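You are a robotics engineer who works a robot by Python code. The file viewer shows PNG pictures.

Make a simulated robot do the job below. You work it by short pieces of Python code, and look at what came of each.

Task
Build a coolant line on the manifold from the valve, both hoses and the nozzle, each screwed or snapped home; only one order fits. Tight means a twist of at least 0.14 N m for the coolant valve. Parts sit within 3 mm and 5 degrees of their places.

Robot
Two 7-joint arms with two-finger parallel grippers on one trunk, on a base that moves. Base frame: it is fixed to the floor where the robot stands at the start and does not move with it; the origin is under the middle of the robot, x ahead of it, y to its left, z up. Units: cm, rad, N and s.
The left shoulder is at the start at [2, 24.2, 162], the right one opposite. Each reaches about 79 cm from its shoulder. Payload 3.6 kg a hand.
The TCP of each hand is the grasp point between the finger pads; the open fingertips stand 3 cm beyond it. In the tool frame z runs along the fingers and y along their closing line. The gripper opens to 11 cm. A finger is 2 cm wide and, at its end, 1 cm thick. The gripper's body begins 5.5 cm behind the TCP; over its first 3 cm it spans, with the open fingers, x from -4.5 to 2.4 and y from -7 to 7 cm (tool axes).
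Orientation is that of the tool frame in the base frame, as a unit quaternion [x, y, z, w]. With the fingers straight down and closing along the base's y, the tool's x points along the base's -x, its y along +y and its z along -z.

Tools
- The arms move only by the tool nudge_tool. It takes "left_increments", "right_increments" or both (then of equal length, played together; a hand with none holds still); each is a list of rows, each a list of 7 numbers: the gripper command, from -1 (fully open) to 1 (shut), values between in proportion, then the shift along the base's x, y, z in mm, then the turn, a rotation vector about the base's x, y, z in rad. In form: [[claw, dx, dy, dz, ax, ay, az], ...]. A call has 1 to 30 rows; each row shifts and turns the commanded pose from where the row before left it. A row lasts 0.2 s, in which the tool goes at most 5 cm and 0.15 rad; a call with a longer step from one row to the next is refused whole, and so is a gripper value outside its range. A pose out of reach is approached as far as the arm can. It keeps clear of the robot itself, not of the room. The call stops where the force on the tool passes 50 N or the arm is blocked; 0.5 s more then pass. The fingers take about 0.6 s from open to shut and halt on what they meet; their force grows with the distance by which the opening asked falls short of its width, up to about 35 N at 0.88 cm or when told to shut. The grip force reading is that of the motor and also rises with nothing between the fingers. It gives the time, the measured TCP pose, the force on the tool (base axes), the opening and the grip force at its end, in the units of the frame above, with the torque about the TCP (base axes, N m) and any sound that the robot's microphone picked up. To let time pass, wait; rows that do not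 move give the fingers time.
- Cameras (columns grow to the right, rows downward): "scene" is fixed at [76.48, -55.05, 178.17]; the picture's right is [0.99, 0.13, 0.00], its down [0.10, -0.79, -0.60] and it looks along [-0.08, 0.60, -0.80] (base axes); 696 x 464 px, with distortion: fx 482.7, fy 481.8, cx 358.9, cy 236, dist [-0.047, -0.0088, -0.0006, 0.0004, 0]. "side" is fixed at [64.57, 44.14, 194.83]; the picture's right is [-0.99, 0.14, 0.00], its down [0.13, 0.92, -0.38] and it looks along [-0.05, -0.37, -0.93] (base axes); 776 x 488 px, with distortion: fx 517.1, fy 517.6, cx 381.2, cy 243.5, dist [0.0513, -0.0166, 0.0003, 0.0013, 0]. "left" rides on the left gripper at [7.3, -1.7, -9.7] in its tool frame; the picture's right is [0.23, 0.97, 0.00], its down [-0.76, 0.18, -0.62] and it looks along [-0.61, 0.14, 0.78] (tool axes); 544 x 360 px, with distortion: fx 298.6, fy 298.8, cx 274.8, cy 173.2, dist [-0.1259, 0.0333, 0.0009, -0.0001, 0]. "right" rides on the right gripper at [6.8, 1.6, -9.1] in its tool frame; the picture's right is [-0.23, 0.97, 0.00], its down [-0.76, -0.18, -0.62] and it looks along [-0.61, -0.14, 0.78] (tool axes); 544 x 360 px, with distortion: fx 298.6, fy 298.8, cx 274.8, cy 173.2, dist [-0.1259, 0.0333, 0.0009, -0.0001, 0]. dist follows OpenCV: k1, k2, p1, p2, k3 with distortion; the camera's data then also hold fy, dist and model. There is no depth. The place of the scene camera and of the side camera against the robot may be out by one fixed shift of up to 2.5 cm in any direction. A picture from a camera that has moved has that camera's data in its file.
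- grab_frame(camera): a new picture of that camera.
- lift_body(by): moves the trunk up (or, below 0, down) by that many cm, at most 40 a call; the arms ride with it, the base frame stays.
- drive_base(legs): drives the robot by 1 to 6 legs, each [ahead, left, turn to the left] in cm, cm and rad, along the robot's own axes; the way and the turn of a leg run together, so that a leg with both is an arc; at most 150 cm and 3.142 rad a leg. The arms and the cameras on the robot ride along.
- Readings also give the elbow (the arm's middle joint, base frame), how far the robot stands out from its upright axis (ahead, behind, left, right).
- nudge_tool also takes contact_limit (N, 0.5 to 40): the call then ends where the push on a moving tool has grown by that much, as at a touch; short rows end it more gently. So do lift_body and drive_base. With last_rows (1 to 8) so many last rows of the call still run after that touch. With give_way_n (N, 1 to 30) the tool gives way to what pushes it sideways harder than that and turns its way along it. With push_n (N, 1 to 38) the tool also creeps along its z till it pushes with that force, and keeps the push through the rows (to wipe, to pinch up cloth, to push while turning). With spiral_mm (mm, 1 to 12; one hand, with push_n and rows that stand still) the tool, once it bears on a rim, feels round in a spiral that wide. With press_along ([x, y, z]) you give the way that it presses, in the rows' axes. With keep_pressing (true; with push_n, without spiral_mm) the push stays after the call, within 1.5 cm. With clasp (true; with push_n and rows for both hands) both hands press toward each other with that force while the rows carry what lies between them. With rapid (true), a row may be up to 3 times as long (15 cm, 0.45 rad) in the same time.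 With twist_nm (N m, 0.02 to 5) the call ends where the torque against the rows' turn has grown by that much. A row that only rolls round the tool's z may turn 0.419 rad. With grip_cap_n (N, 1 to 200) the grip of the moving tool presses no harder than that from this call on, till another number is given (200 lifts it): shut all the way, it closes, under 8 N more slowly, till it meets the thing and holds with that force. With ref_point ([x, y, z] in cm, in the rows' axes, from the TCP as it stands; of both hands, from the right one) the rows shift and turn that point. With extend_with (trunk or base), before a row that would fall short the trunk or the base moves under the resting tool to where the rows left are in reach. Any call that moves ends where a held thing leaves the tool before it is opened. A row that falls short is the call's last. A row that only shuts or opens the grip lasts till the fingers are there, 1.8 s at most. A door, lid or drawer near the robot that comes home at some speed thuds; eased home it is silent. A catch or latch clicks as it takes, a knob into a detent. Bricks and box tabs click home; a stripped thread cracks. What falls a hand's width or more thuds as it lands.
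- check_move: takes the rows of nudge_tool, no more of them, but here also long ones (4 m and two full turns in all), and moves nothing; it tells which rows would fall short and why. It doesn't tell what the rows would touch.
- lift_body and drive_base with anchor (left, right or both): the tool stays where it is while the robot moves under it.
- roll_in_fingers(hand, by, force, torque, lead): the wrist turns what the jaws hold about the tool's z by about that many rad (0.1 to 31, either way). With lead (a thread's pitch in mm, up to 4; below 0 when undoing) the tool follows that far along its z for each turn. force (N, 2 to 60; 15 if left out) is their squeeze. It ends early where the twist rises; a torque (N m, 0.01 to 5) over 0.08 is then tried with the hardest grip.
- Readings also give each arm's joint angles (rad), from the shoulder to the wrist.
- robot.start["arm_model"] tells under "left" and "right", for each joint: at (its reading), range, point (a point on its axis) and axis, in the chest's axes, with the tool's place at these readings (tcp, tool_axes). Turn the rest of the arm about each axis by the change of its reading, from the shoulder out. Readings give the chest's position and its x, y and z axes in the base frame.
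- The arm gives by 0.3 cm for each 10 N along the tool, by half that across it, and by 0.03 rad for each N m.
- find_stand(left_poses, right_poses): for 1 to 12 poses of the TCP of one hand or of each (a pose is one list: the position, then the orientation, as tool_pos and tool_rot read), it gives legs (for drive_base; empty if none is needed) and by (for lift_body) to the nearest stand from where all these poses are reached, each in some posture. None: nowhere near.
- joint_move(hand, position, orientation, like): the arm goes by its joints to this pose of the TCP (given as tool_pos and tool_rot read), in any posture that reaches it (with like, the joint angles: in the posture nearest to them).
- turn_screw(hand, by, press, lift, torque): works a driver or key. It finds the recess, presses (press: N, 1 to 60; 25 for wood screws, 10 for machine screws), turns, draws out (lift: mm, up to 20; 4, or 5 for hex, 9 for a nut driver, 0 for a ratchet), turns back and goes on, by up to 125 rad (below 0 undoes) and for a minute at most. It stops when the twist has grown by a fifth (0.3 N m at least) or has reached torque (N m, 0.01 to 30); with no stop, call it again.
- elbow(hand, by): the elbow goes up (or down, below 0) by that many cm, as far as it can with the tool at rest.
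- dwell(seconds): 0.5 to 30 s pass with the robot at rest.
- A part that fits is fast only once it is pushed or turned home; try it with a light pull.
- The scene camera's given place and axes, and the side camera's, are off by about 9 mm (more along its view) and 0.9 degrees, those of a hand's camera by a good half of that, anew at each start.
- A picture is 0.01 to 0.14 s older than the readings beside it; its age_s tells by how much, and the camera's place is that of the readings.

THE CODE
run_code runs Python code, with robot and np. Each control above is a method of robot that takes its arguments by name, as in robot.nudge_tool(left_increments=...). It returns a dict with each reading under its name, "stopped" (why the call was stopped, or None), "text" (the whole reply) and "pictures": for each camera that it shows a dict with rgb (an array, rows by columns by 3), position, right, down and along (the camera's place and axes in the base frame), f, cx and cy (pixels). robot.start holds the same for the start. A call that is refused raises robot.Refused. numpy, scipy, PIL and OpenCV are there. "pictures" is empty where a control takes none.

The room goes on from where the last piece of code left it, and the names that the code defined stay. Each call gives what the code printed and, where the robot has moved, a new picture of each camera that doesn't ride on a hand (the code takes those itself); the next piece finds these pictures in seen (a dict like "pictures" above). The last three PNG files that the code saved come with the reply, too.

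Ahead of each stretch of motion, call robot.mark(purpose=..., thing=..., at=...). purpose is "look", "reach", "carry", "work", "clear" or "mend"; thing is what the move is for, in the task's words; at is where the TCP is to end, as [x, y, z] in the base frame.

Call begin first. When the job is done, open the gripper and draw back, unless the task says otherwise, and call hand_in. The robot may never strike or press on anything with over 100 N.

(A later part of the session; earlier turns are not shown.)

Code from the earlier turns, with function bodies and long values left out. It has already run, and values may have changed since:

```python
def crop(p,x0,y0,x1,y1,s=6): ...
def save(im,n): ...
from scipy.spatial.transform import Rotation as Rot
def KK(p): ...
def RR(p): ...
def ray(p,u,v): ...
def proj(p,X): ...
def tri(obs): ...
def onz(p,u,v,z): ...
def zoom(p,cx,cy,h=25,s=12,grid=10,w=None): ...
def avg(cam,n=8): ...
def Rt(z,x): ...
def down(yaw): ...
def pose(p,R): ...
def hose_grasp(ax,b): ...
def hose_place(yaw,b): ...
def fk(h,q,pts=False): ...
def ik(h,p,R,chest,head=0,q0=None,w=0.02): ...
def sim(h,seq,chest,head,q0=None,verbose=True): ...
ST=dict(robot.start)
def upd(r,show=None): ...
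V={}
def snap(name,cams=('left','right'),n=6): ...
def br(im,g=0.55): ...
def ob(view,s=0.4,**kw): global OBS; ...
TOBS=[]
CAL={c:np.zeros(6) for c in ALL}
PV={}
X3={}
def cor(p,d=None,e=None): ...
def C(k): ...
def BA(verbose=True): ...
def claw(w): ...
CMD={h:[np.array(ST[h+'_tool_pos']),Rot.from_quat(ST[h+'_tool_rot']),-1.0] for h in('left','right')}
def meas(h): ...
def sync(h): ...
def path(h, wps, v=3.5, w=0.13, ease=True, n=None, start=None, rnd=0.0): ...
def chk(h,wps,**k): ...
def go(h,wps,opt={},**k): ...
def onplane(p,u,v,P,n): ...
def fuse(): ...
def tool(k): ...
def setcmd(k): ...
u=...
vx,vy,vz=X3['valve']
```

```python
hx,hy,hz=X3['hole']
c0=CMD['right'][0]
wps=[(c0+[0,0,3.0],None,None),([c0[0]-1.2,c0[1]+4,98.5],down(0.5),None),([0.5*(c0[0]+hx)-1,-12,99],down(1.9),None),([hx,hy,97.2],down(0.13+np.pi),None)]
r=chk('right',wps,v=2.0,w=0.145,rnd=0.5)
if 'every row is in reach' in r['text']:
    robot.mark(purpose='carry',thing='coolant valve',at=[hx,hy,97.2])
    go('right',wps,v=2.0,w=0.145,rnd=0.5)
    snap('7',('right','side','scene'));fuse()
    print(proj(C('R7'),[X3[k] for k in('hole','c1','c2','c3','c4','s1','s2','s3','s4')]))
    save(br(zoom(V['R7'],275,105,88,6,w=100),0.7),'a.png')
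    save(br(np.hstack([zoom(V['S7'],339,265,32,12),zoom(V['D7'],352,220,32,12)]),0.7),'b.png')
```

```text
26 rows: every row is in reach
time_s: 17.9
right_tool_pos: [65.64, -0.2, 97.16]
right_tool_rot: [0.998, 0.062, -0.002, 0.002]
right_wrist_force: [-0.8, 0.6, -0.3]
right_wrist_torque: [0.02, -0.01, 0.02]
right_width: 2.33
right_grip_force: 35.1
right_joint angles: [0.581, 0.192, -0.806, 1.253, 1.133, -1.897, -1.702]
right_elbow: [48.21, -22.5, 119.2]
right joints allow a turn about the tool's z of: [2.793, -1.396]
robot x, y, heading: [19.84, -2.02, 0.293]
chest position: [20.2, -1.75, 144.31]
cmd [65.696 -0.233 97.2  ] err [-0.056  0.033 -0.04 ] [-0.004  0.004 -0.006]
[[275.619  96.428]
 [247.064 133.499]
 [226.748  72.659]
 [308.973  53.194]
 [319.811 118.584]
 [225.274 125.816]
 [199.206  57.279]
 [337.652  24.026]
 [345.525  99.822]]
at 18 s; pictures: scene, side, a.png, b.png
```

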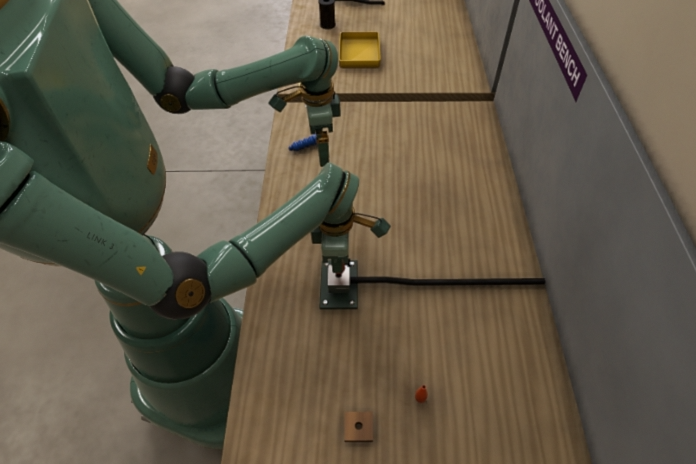

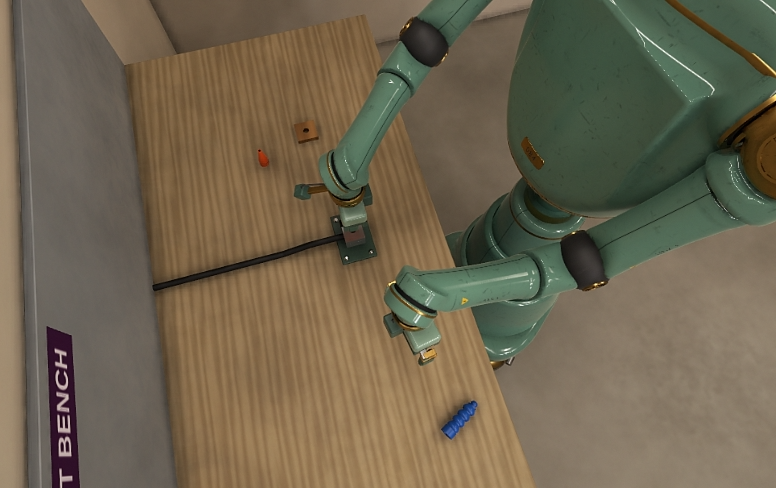

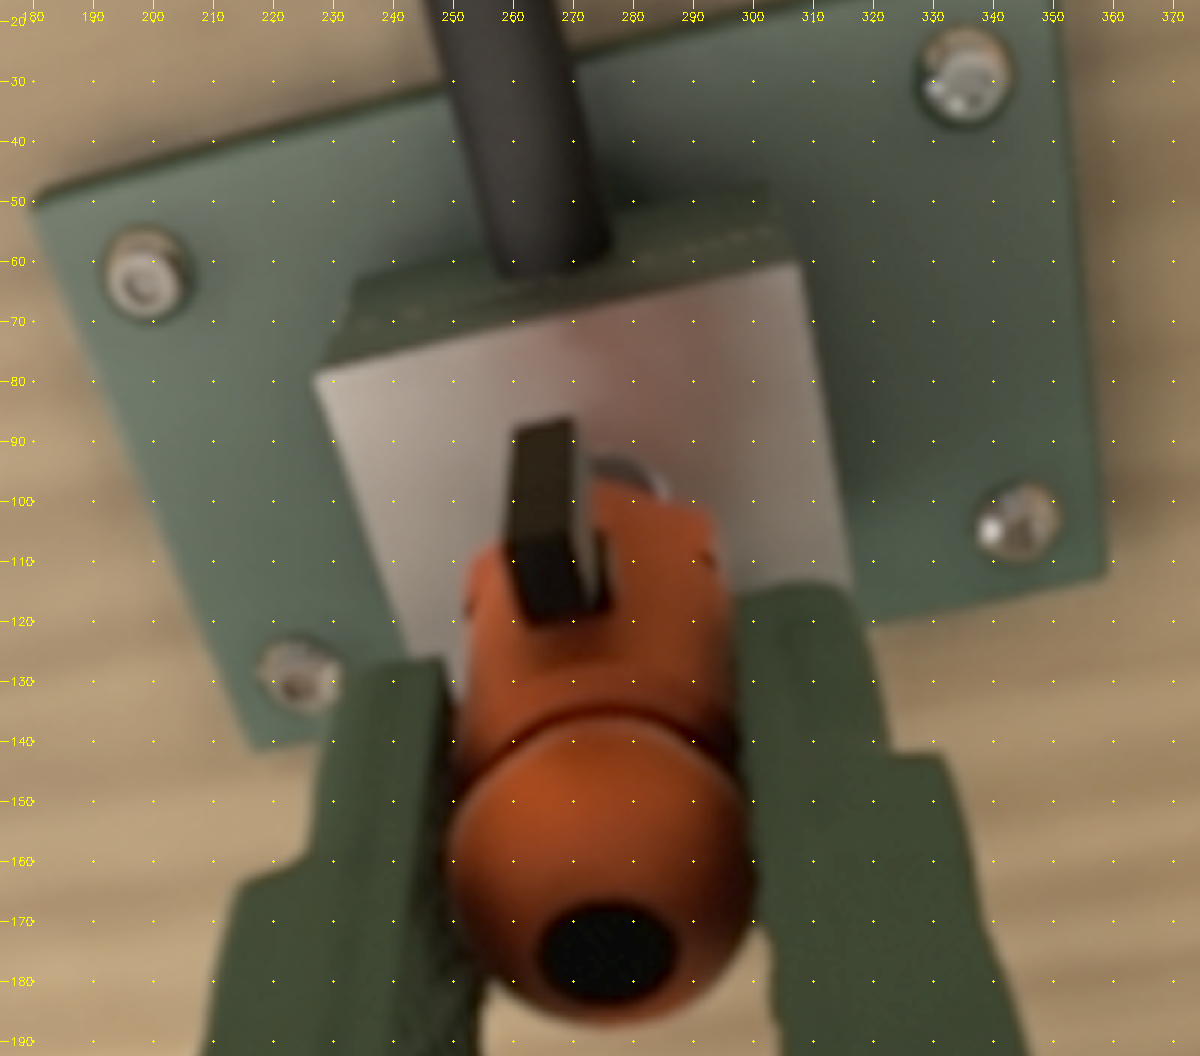

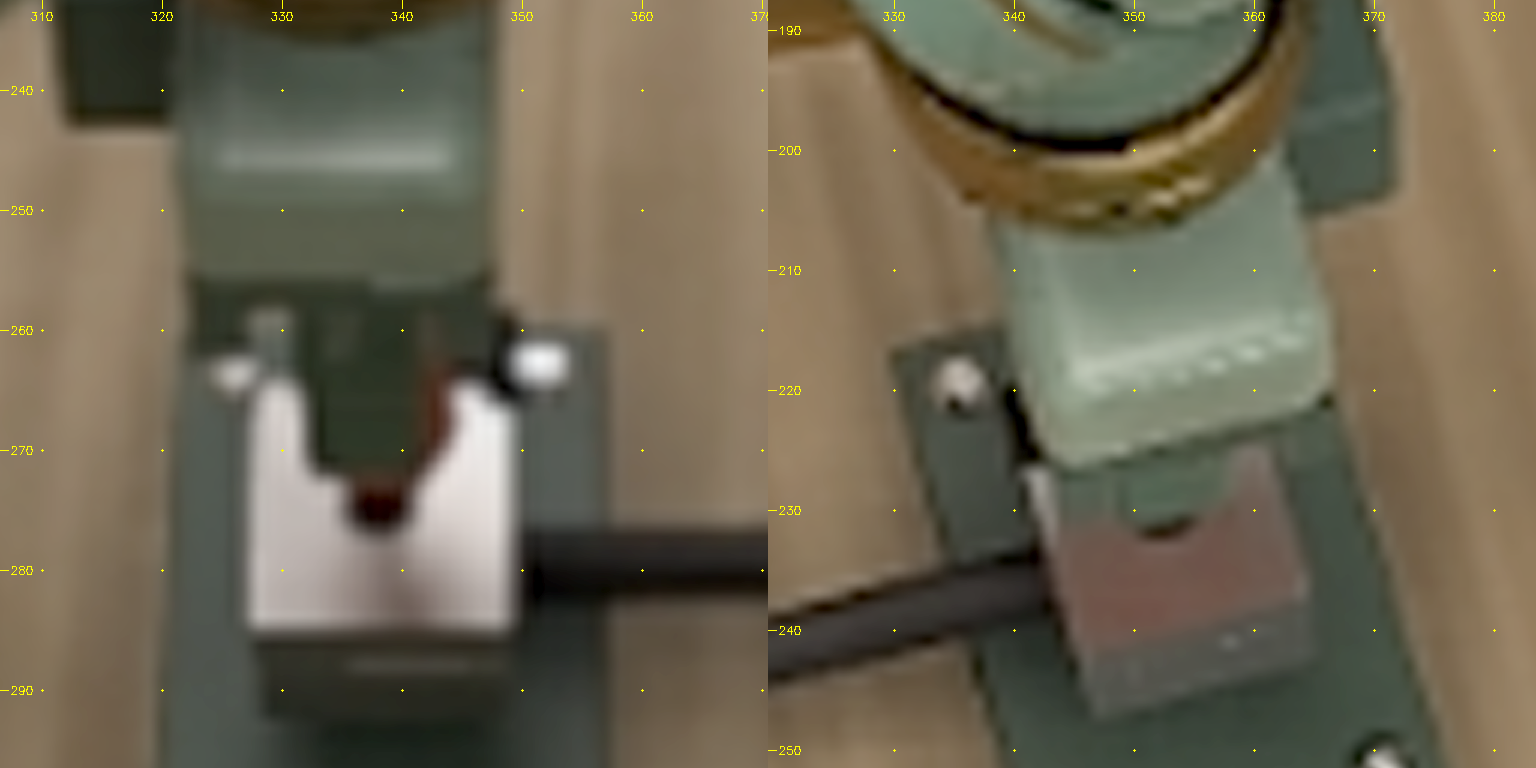

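```python
ob('R7',0.4,c2=(226.3,78.7),c3=(307.8,59.8))
ob('R7',0.8,s1=(224.3,128.8),s2=(198.8,62.2),s3=(335.4,29),s4=(344,103.6))
ob('R6',0.4,valve=(276.0,175.5));ob('R6',0.6,k4=(221.5,85.8))
BA()
print(PV)
p6,R6=tool('R6');p7,R7=tool('R7')
kc=np.mean([X3[k] for k in('k1','k2','k3','k4')],0);print('block centre',kc)
print('valve top in tool',R6.inv().apply(X3['valve']-p6),'base',R6.inv().apply(kc-p6),R6.inv().apply([*X3['valve'][:2],kc[2]]-p6))
print('hole in tool',R7.inv().apply(X3['hole']-p7),p7)
```

```text
bigT R5 [-1.   -2.07  3.  ] [0.44  1.574]
cost 35.57886056504762 167 [ 0.004 -0.042]
left [ 0.176  0.269  0.342 -0.001 -0.006  0.003] [0.048 0.051 0.051 0.003 0.003 0.002]
right [-0.056 -0.07  -1.671 -0.001 -0.003  0.008] [0.035 0.05  0.052 0.002 0.002 0.002]
scene [ 0.402  0.099  3.019  0.005 -0.002  0.002] [0.682 0.586 0.285 0.006 0.006 0.005]
side [-0.334  1.554  0.197  0.005  0.006  0.   ] [0.854 0.754 0.455 0.007 0.008 0.004]
Aball [54.171 23.944 87.502] [0.162 0.171 0.383]
Asock [55.336 15.47  87.487] [0.157 0.155 0.362]
Bball [46.715 39.152 87.202] [0.108 0.215 0.35 ]
Bsock [53.02  43.761 87.054] [0.176 0.263 0.425]
c1 [63.022  2.001 89.771] [0.049 0.048 0.098]
c2 [67.42   2.579 89.785] [0.05  0.048 0.095]
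c3 [68.095 -2.432 89.788] [0.048 0.041 0.094]
c4 [63.704 -3.015 89.774] [0.047 0.041 0.097]
hole [65.561 -0.226 89.78 ] [0.047 0.043 0.094]
k1 [ 70.81  -27.296  86.746] [0.079 0.07  0.135]
k2 [ 75.77  -26.674  86.774] [0.077 0.047 0.125]
k3 [ 76.421 -31.615  86.857] [0.096 0.057 0.176]
k4 [ 71.475 -32.252  86.821] [0.061 0.049 0.137]
noz [ 84.403 -22.423  91.227] [0.092 0.073 0.17 ]
s1 [62.155  4.152 86.663] [0.066 0.065 0.14 ]
s2 [67.715  4.909 86.698] [0.058 0.058 0.115]
s3 [68.99  -4.612 86.667] [0.059 0.051 0.13 ]
s4 [63.456 -5.333 86.631] [0.054 0.049 0.124]
t1 [ 70.918 -27.469  85.487] [0.243 0.274 0.374]
t2 [ 75.73  -26.679  85.657] [0.304 0.266 0.377]
valve [ 73.621 -29.448  92.311] [0.066 0.033 0.1  ]
vball [ 73.577 -29.446  91.394] [0.075 0.04  0.116]
{'L0': array([ 0.009,  0.008,  0.01 ,  0.   , -0.   ,  0.001]), 'R0': array([ 0.008, -0.022,  0.   , -0.   , -0.   , -0.   ]), 'R1': array([-0.027,  0.037,  0.015, -0.   ,  0.   ,  0.001]), 'R3': array([ 0.012,  0.025,  0.025,  0.001, -0.   , -0.   ]), 'L2': array([-0.021,  0.002, -0.009,  0.   ,  0.001, -0.   ]), 'L3': array([-0.003, -0.019,  0.011, -0.001, -0.   ,  0.   ]), 'R4': array([-0.058,  0.013, -0.025,  0.   ,  0.001,  0.   ]), 'R5': array([ 0.002,  0.022, -0.009,  0.   , -0.   , -0.   ]), 'R6': array([-0.005, -0.014, -0.001, -0.   , -0.   ,  0.   ]), 'R7': array([ 0.105, -0.062, -0.016, -0.   , -0.   , -0.   ])}
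block centre [ 73.619 -29.459  86.799]
valve top in tool [-0.013 -0.002 -0.229] base [ 0.005 -0.041  5.283] [ 0.002 -0.03   5.283]
hole in tool [-0.046 -0.089  7.33 ] [65.644 -0.271 97.111]
at 18 s; pictures: none, as the robot has not moved
```

```python
hx,hy,hz=X3['hole'];setcmd('R7')
robot.mark(purpose='carry',thing='coolant valve',at=[hx,hy,95.6])
go('right',[([hx,hy,96.6],down(0.13+np.pi),None),([hx,hy,95.1],None,None)],opt=dict(contact_limit=4),n=10,ease=False)
snap('8',('right','scene'));fuse()
print(tool('R8')[0],proj(C('R8'),[X3[k] for k in('c2','c3','s2','s3','s4')]))
save(br(zoom(V['R8'],275,105,88,6,w=100),0.7),'a.png')
```

```text
time_s: 20.6
right_tool_pos: [65.45, -0.32, 95.44]
right_tool_rot: [0.998, 0.065, 0.0, -0.002]
right_wrist_force: [-0.9, -0.6, 2.2]
right_wrist_torque: [-0.07, -0.01, -0.02]
right_width: 2.33
right_grip_force: 35.7
right_joint angles: [0.572, 0.188, -0.824, 1.206, 1.089, -1.808, -1.758]
right_elbow: [47.55, -22.78, 118.87]
right joints allow a turn about the tool's z of: [2.967, -1.222]
robot x, y, heading: [19.84, -2.02, 0.293]
chest position: [20.16, -1.75, 144.31]
stopped in row 10 (right hand): the force on the tool changed by as much as was asked; the commanded pose now lies on the row's line, as far along as the tool got
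STOPPED stopped in row 10 (right hand): the force on the tool changed by as much as was asked; the commanded pose now lies on the row's line, as far along as the tool got
cmd [65.45 -0.32 95.44] err [0. 0. 0.] [0. 0. 0.]
[65.405 -0.336 95.431] [[221.526  85.129]
 [310.571  65.406]
 [192.961  66.344]
 [341.097  32.004]
 [348.722 111.929]]
at 21 s; pictures: scene, side, a.png
```

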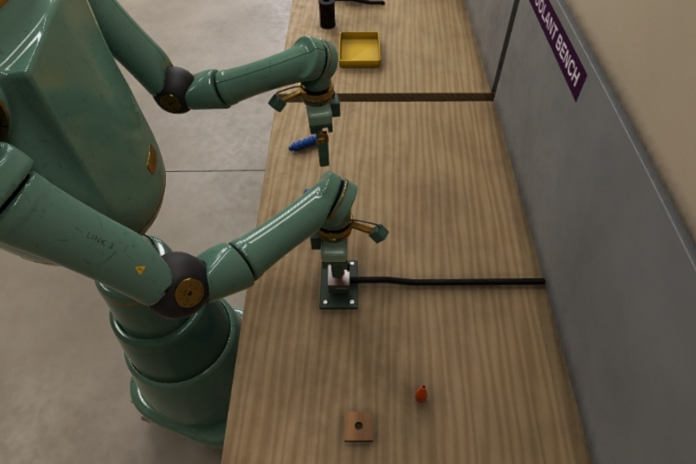

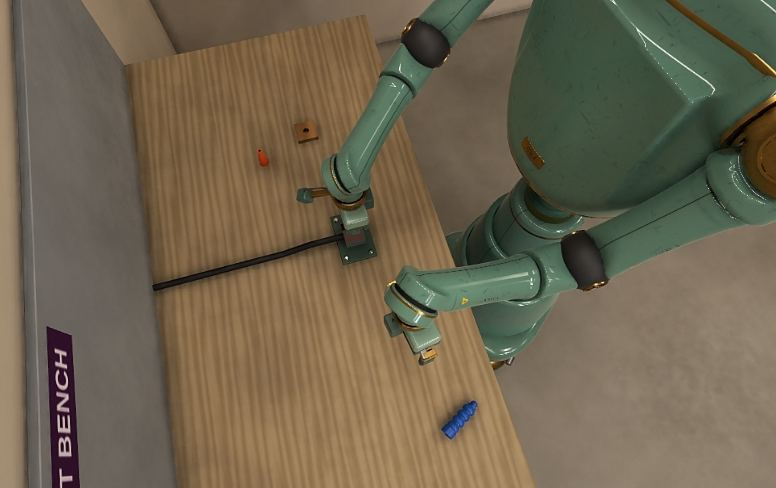

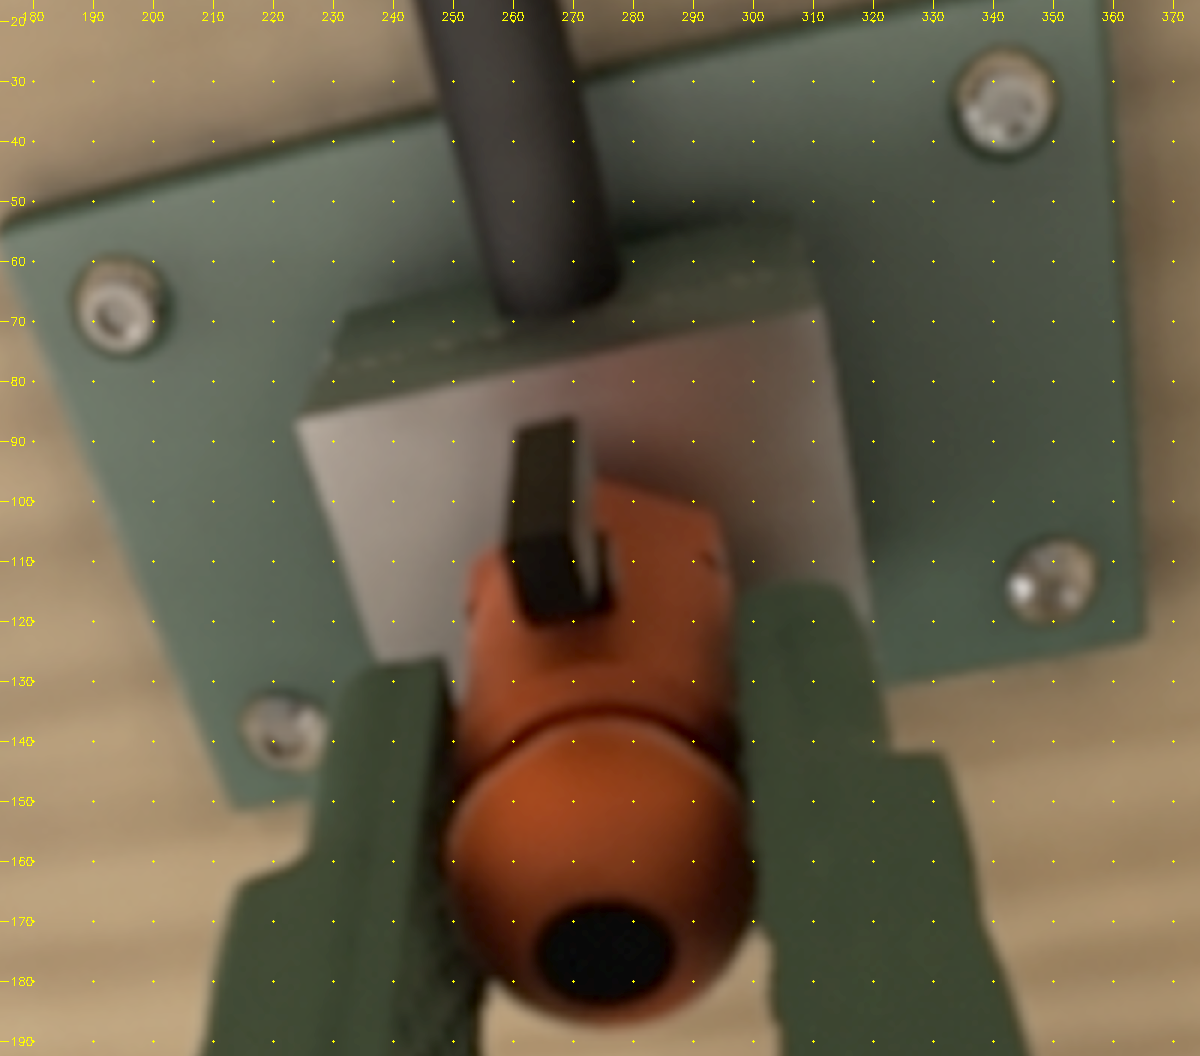

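```python
ob('R8',0.4,c2=(223.4,86.4),c3=(311.6,67.5))
ob('R8',0.8,s1=(222,138.3),s2=(194.6,67.5),s3=(341.9,33.6),s4=(349.7,113.6))
BA(False);print(X3['hole'],tool('R8')[0])
rows=[[1,0,0,0,0,0,-0.3]]*15
print(robot.check_move(right_increments=rows)['text'])
robot.mark(purpose='work',thing='coolant valve',at=[hx,hy,95.3])
r=upd(robot.nudge_tool(right_increments=rows,push_n=6,twist_nm=0.2),'right')
snap('9',('right','scene','side'));fuse()
print(tool('R9')[0],proj(C('R9'),[X3[k] for k in('c1','c2','c3','c4','s1','s2','s3','s4')]))
save(br(zoom(V['R9'],275,100,95,6,w=100),0.7),'a.png')
```

```text
bigT R5 [-1.   -2.07  3.  ] [0.463 1.586]
[65.528 -0.252 89.803] [65.449 -0.306 95.44 ]
every row is in reach
time_s: 24.1
right_tool_pos: [65.7, -0.37, 95.39]
right_tool_rot: [0.575, 0.818, -0.002, 0.0]
right_wrist_force: [0.4, -4.2, 6.4]
right_wrist_torque: [0.05, 0.06, 0.03]
right_width: 2.33
right_grip_force: 34.7
right_joint angles: [0.384, -0.204, -0.12, 1.182, 0.476, -1.927, 2.33]
right_elbow: [40.48, -13.96, 117.0]
right joints allow a turn about the tool's z of: [0.0, -5.76]
the right upper arm leant on something, up to 28 N
robot x, y, heading: [19.83, -2.02, 0.293]
chest position: [20.12, -1.8, 144.39]
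[65.635 -0.403 95.36 ] [[233.583  69.06 ]
 [315.528  68.862]
 [309.983 146.561]
 [240.794 146.722]
 [227.134  14.744]
 [322.495  13.887]
 [312.426 148.718]
 [239.698 148.788]]
at 24 s; pictures: scene, side, a.png
```

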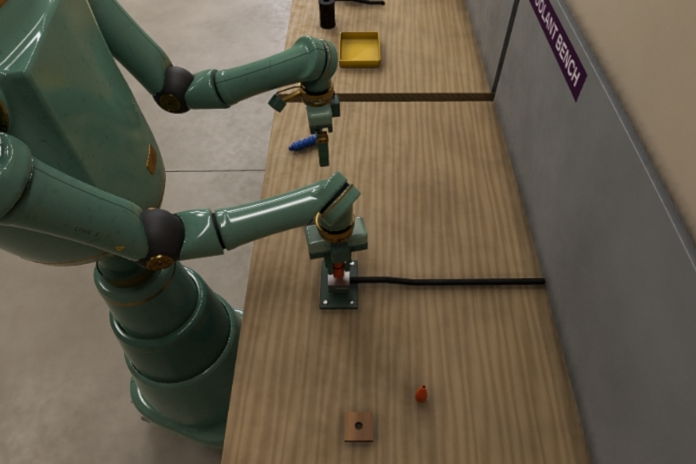

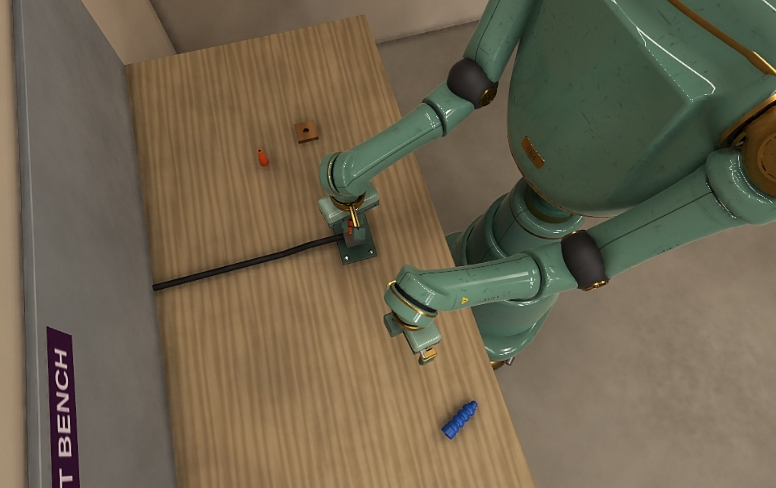

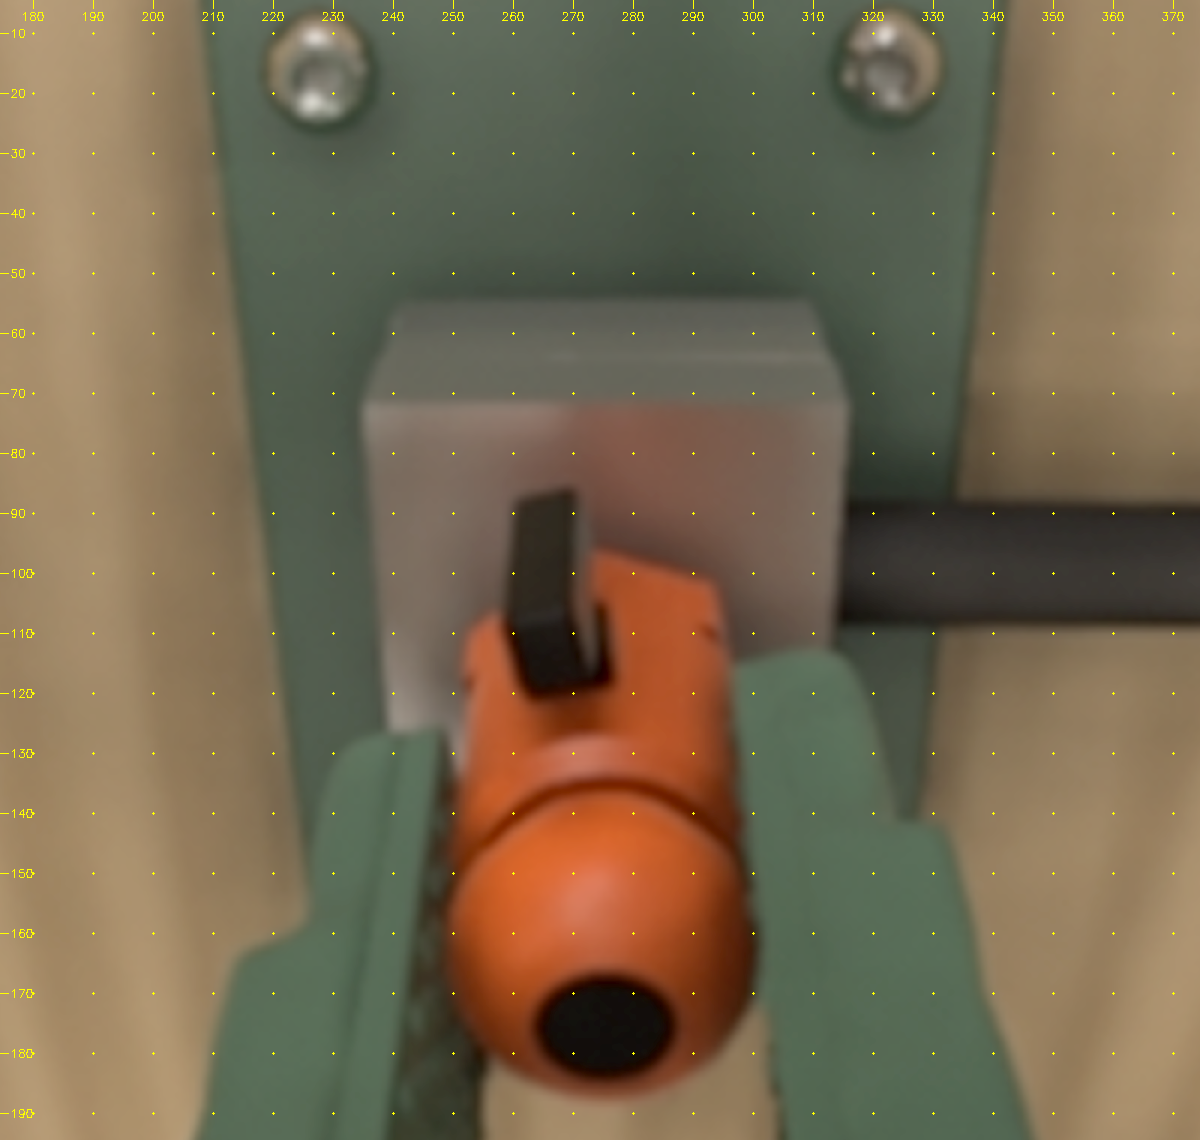

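```python
robot.mark(purpose='mend',thing='coolant valve',at=[65.6,-0.3,95.4])
r=upd(robot.elbow(hand='right',by=4),'right')
snap('10',('right','scene','side'));fuse()
ob('R9',0.5,c1=(234.6,71.8),c2=(316.3,71.3));ob('R9',0.8,s1=(227.7,16.8),s2=(322.7,15.8))
BA(False);print(X3['hole'],tool('R8')[0],tool('R9')[0],tool('R10')[0])
save(br(zoom(V['R10'],275,100,95,6,w=100),0.7),'a.png')
save(br(np.hstack([zoom(V['S8'],339,272,22,14),zoom(V['S10'],339,272,22,14)]),0.7),'b.png')
```

```text
time_s: 25.5
right_tool_pos: [65.7, -0.38, 95.38]
right_tool_rot: [0.575, 0.818, -0.001, -0.001]
right_wrist_force: [0.0, -4.5, 7.5]
right_wrist_torque: [-0.18, 0.03, 0.04]
right_width: 2.33
right_grip_force: 34.8
right_joint angles: [0.658, 0.241, -0.993, 1.185, 1.19, -1.728, 2.784]
right_elbow: [49.63, -23.54, 120.64]
the right upper arm leant on something, up to 25 N
robot x, y, heading: [19.84, -2.02, 0.293]
chest position: [20.19, -1.9, 144.35]
bigT R5 [-1.   -2.07  3.  ] [0.53  1.609]
[65.542 -0.279 89.861] [65.448 -0.33  95.45 ] [65.592 -0.341 95.347] [65.64  -0.403 95.352]
at 26 s; pictures: scene, side, a.png, b.png
```

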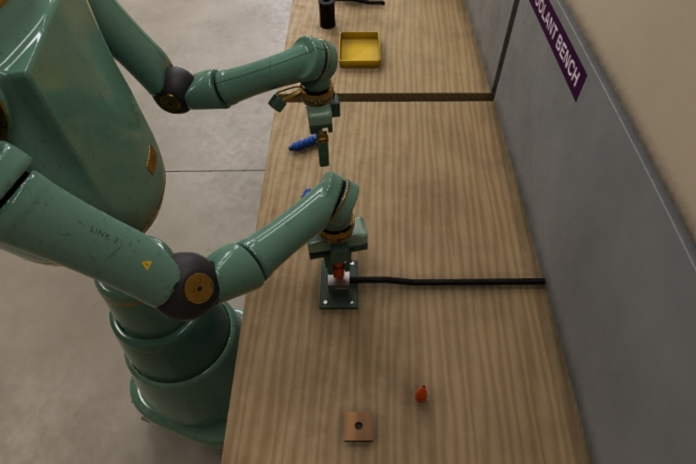

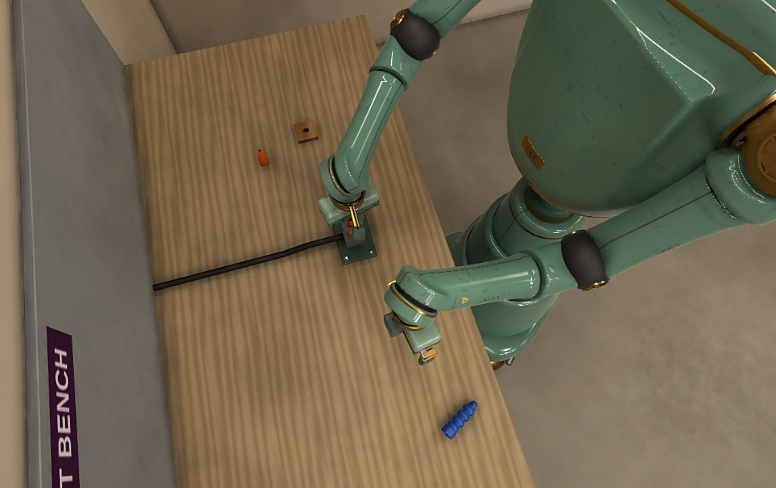

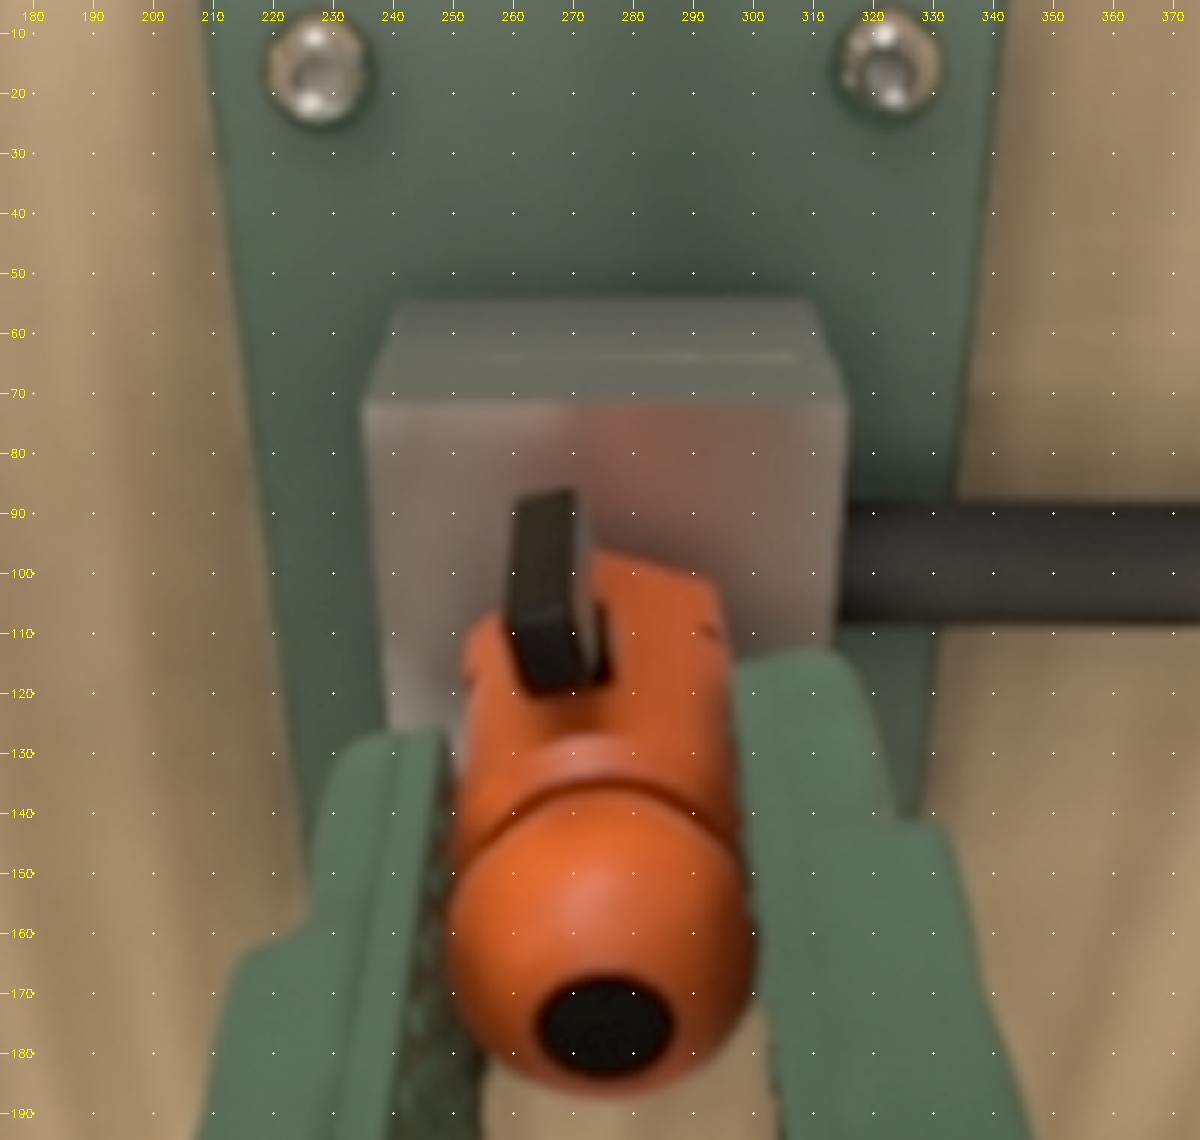

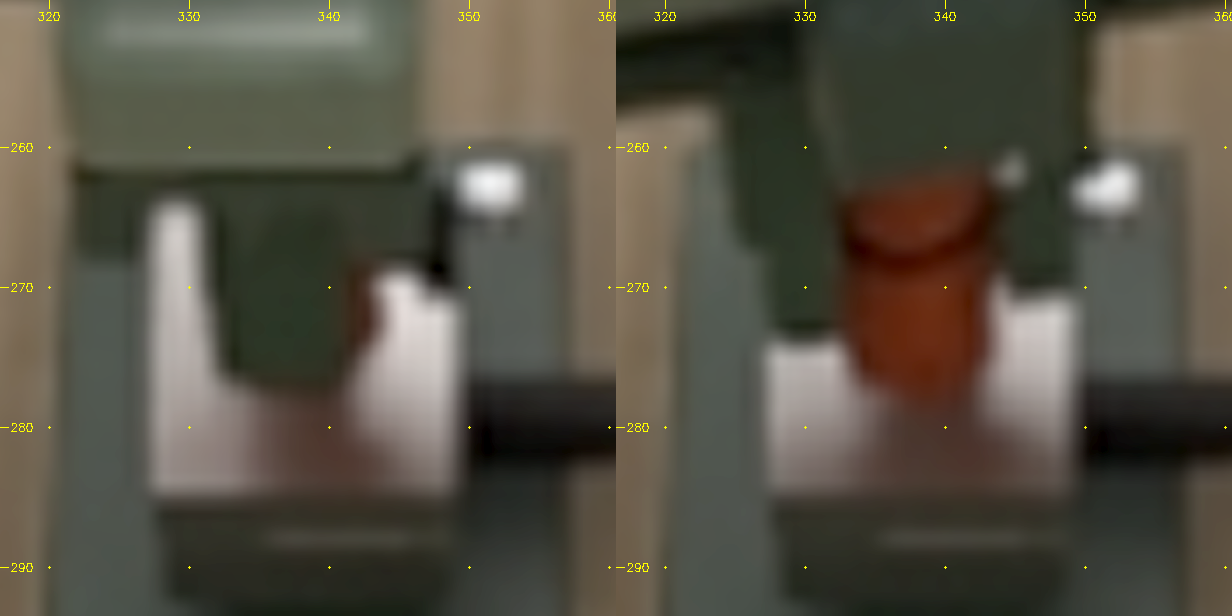

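```python
robot.mark(purpose='work',thing='coolant valve',at=[65.6,-0.35,95.4])
r=upd(robot.nudge_tool(right_increments=[[1,0,-0.7,2,0,0,0],[1,0,0,1.6,0,0,0]]),'right')
```

```text
time_s: 26.2
right_tool_pos: [65.7, -0.38, 95.38]
right_tool_rot: [0.575, 0.818, -0.001, -0.001]
right_wrist_force: [2.3, -2.8, 0.0]
right_wrist_torque: [-0.11, -0.03, 0.01]
right_width: 2.33
right_grip_force: 34.8
right_joint angles: [0.654, 0.246, -0.993, 1.196, 1.19, -1.731, 2.789]
right_elbow: [49.56, -23.61, 120.28]
right joints allow a turn about the tool's z of: [0.175, -5.76]
robot x, y, heading: [19.84, -2.02, 0.293]
chest position: [20.51, -1.83, 144.31]
at 26 s; pictures: scene, side
```

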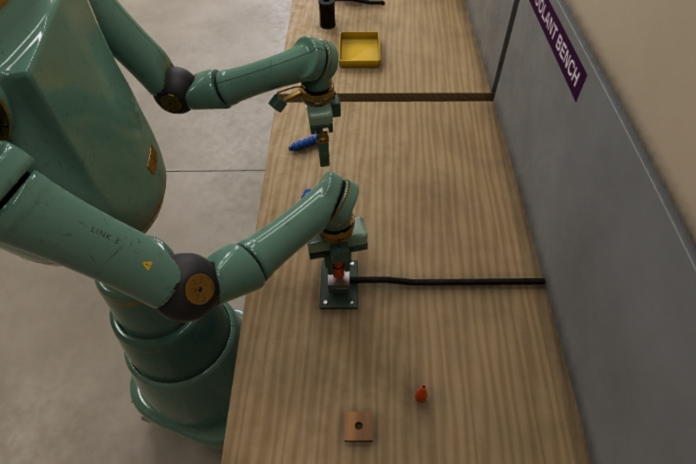

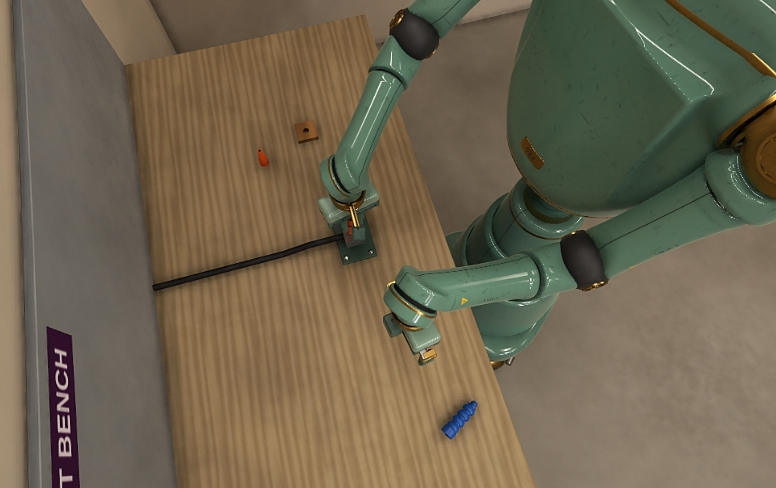

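```python
r=upd(robot.nudge_tool(right_increments=[[1,0.2,-0.3,2,0,0,0]]),'right')
if ST['right_wrist_force'][2]<-2.5 and ST['right_tool_pos'][2]<95.5:
    robot.mark(purpose='reach',thing='coolant valve',at=[65.6,-0.35,96.65])
    c=claw(3.6)
    r=upd(robot.nudge_tool(right_increments=[[c,0,0,0,0,0,0],[c,0,0,5,0,0,0],[c,0,0,6,0,0,0]]+[[c,0,0,0,0,0,0.4]]*10),'right')
    snap('11',('right','scene','side'));fuse()
    print(tool('R11')[0],proj(C('R11'),[X3[k] for k in('c1','c2','c3','c4','s1','s2','s3','s4')]))
    save(br(zoom(V['R11'],275,100,95,6,w=100),0.7),'a.png')
```

```text
time_s: 26.5
right_tool_pos: [65.7, -0.39, 95.38]
right_tool_rot: [0.576, 0.817, -0.001, -0.001]
right_wrist_force: [2.3, -0.9, -6.0]
right_wrist_torque: [-0.08, -0.07, -0.01]
right_width: 2.33
right_grip_force: 35.0
right_joint angles: [0.654, 0.248, -0.993, 1.197, 1.19, -1.73, 2.787]
right_elbow: [49.39, -23.38, 120.27]
right joints allow a turn about the tool's z of: [0.175, -5.76]
robot x, y, heading: [19.84, -2.01, 0.293]
chest position: [20.51, -1.79, 144.31]
time_s: 30.6
right_tool_pos: [65.67, -0.38, 96.66]
right_tool_rot: [0.984, -0.179, 0.003, -0.002]
right_wrist_force: [-0.3, 0.7, -0.8]
right_wrist_torque: [0.03, 0.03, -0.02]
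right_width: 3.57
right_grip_force: 0.4
right_joint angles: [0.852, 0.346, -1.342, 1.253, 1.388, -1.571, -1.112]
right_elbow: [53.23, -25.32, 124.64]
right joints allow a turn about the tool's z of: [4.189, -1.92]
robot x, y, heading: [19.84, -2.02, 0.293]
chest position: [20.25, -1.72, 144.37]
[65.598 -0.422 96.738] [[268.515 149.622]
 [222.209 105.558]
 [283.068  53.104]
 [327.987 106.686]
 [253.658 147.734]
 [201.879 100.336]
 [304.076   8.127]
 [352.739  73.936]]
at 31 s; pictures: scene, side, a.png
```

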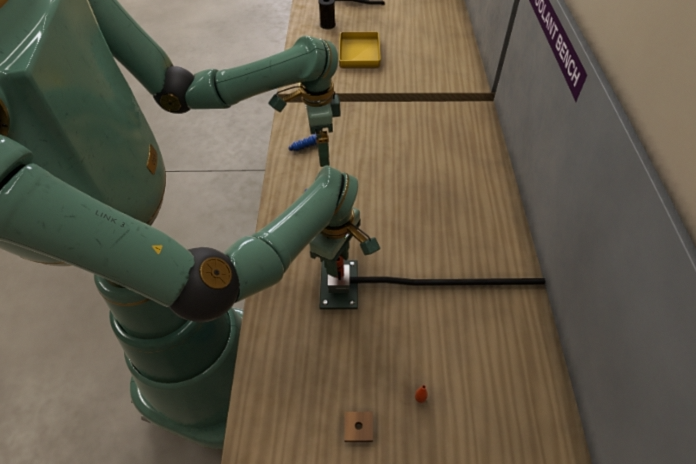

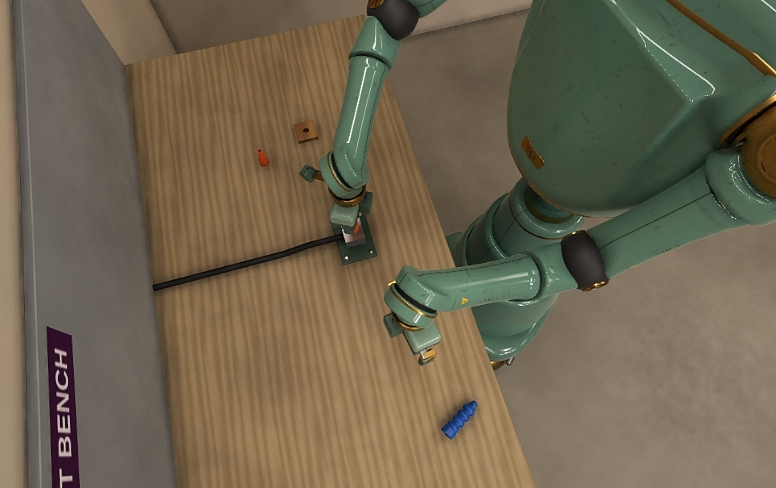

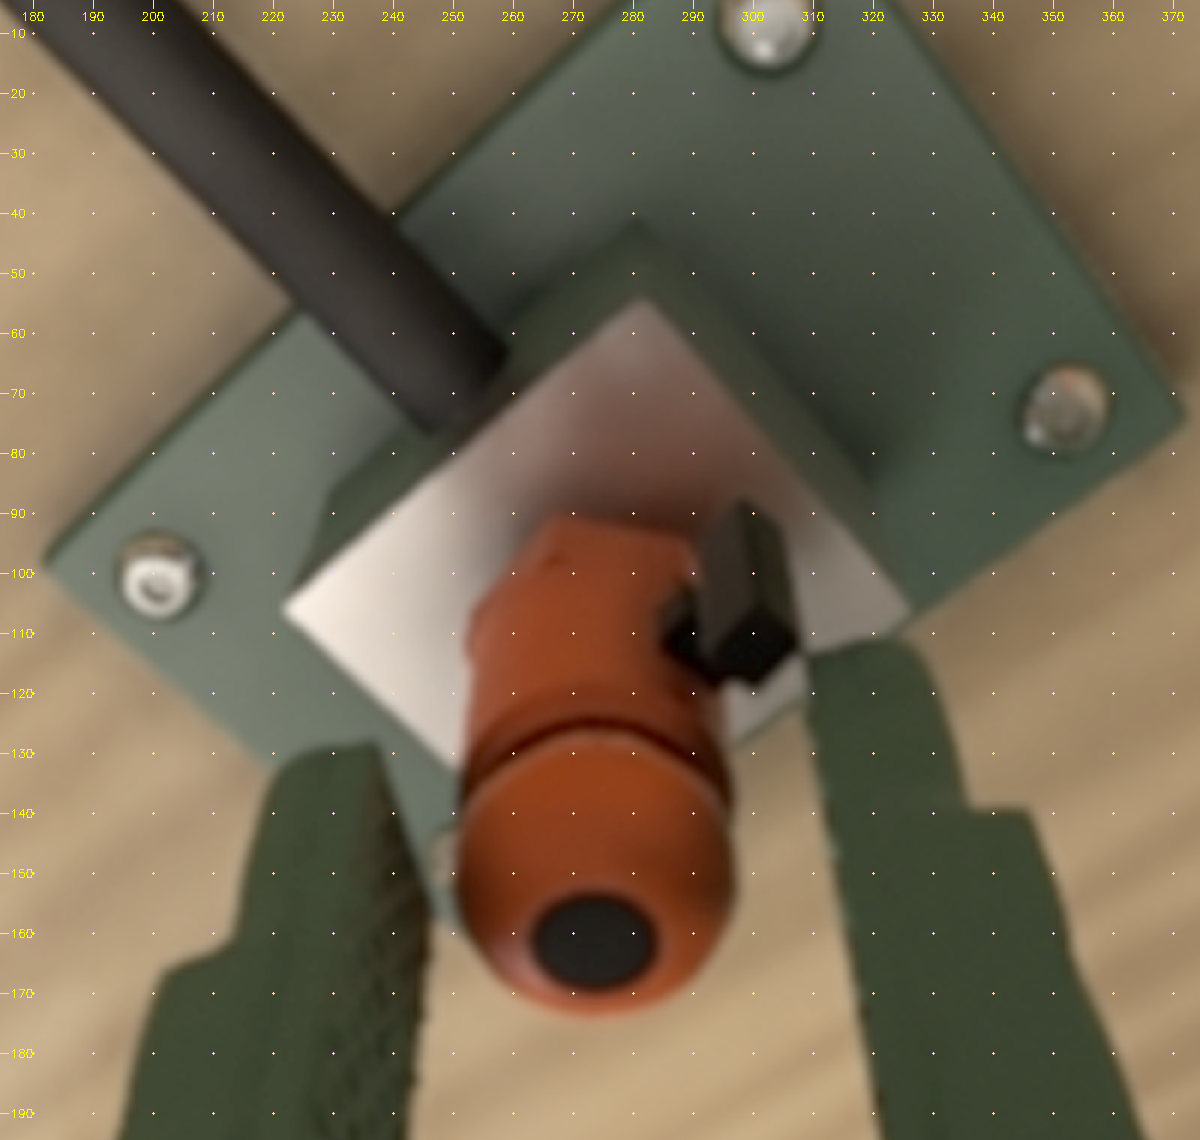

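```python
ob('R11',0.4,c2=(221.0,105.8),c3=(281.3,53.5),c4=(327,106.2));ob('R11',0.8,s2=(200.8,100.4),s3=(302.5,8.5),s4=(351.9,72.8))
BA(False);print(X3['hole'],tool('R11')[0])
def intool(k,u,v,n=(1,0,0),d=0):
    p,R=tool(k);o,dd=ray(C(k),u,v);o=R.inv().apply(o-p);dd=R.inv().apply(dd);n=np.array(n,float);return o+dd*(d-o@n)/(dd@n)
p,R=tool('R11');a=R.inv().apply(X3['hole']-p);print('hole in tool',a)
print('ball',intool('R11',273.8,150.3,d=a[0]),'top',intool('R11',273.5,161.6,d=a[0]))
print('R6 ball',intool('R6',275.2,161.8),'top',intool('R6',276,175.5))
for nm,o in {'top outer L':[('R3',12.3,186.3),('R4',266.2,71),('R5',255,105.5),('R6',258.3,107.7)],'top inner L':[('R3',17,191.5),('R4',269,84),('R5',259,119),('R6',263,121.3)],'bot outer R':[('R3',31,171.7),('R4',275,57.5),('R5',267.5,83.5),('R6',270.3,86)]}.items():
    X,e=tri([(C(k),u,v) for k,u,v in o]);p6,R6=tool('R6');print(nm,R6.inv().apply(X-p6),e)
for z in(2.8,3.0,3.2): print(z,[intool('R11',u,v,(0,0,1),z)-a for u,v in[(300.5,106),(307.5,112),(300,119),(292.5,112.5)]])
save(br(np.hstack([zoom(V['S11'],339,272,22,14),zoom(V['D11'],352,228,22,14)]),0.7),'b.png')
save(br(zoom(V['R11'],300,110,28,16),0.5),'a.png')
```

```text
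big ('S0', 'c3', 349.2, 284.8, 0.3) [-0.546 -0.255]
bigT R5 [-1.   -2.07  3.  ] [0.504 1.615]
[65.556 -0.264 89.853] [65.565 -0.472 96.743]
hole in tool [-0.112 -0.157  6.89 ]
ball [-0.112 -0.141  1.912] top [-0.112 -0.15   0.97 ]
R6 ball [ 0.    -0.042  0.774] top [ 0.    -0.004 -0.243]
top outer L [ 2.366 -0.275  1.761] [0.01, 0.01, 0.02, 0.01]
top inner L [ 1.601 -0.285  1.84 ] [0.05, 0.08, 0.02, 0.03]
bot outer R [2.392 0.242 3.944] [0.0, 0.0, 0.01, 0.01]
2.8 [array([ 1.645,  1.703, -4.09 ]), array([ 1.256,  1.982, -4.09 ]), array([ 0.955,  1.558, -4.09 ]), array([ 1.386,  1.262, -4.09 ])]
3.0 [array([ 1.547,  1.7  , -3.89 ]), array([ 1.152,  1.983, -3.89 ]), array([ 0.846,  1.552, -3.89 ]), array([ 1.283,  1.252, -3.89 ])]
3.2 [array([ 1.448,  1.696, -3.69 ]), array([ 1.047,  1.983, -3.69 ]), array([ 0.737,  1.547, -3.69 ]), array([ 1.181,  1.242, -3.69 ])]
at 31 s; pictures: b.png, a.png
```

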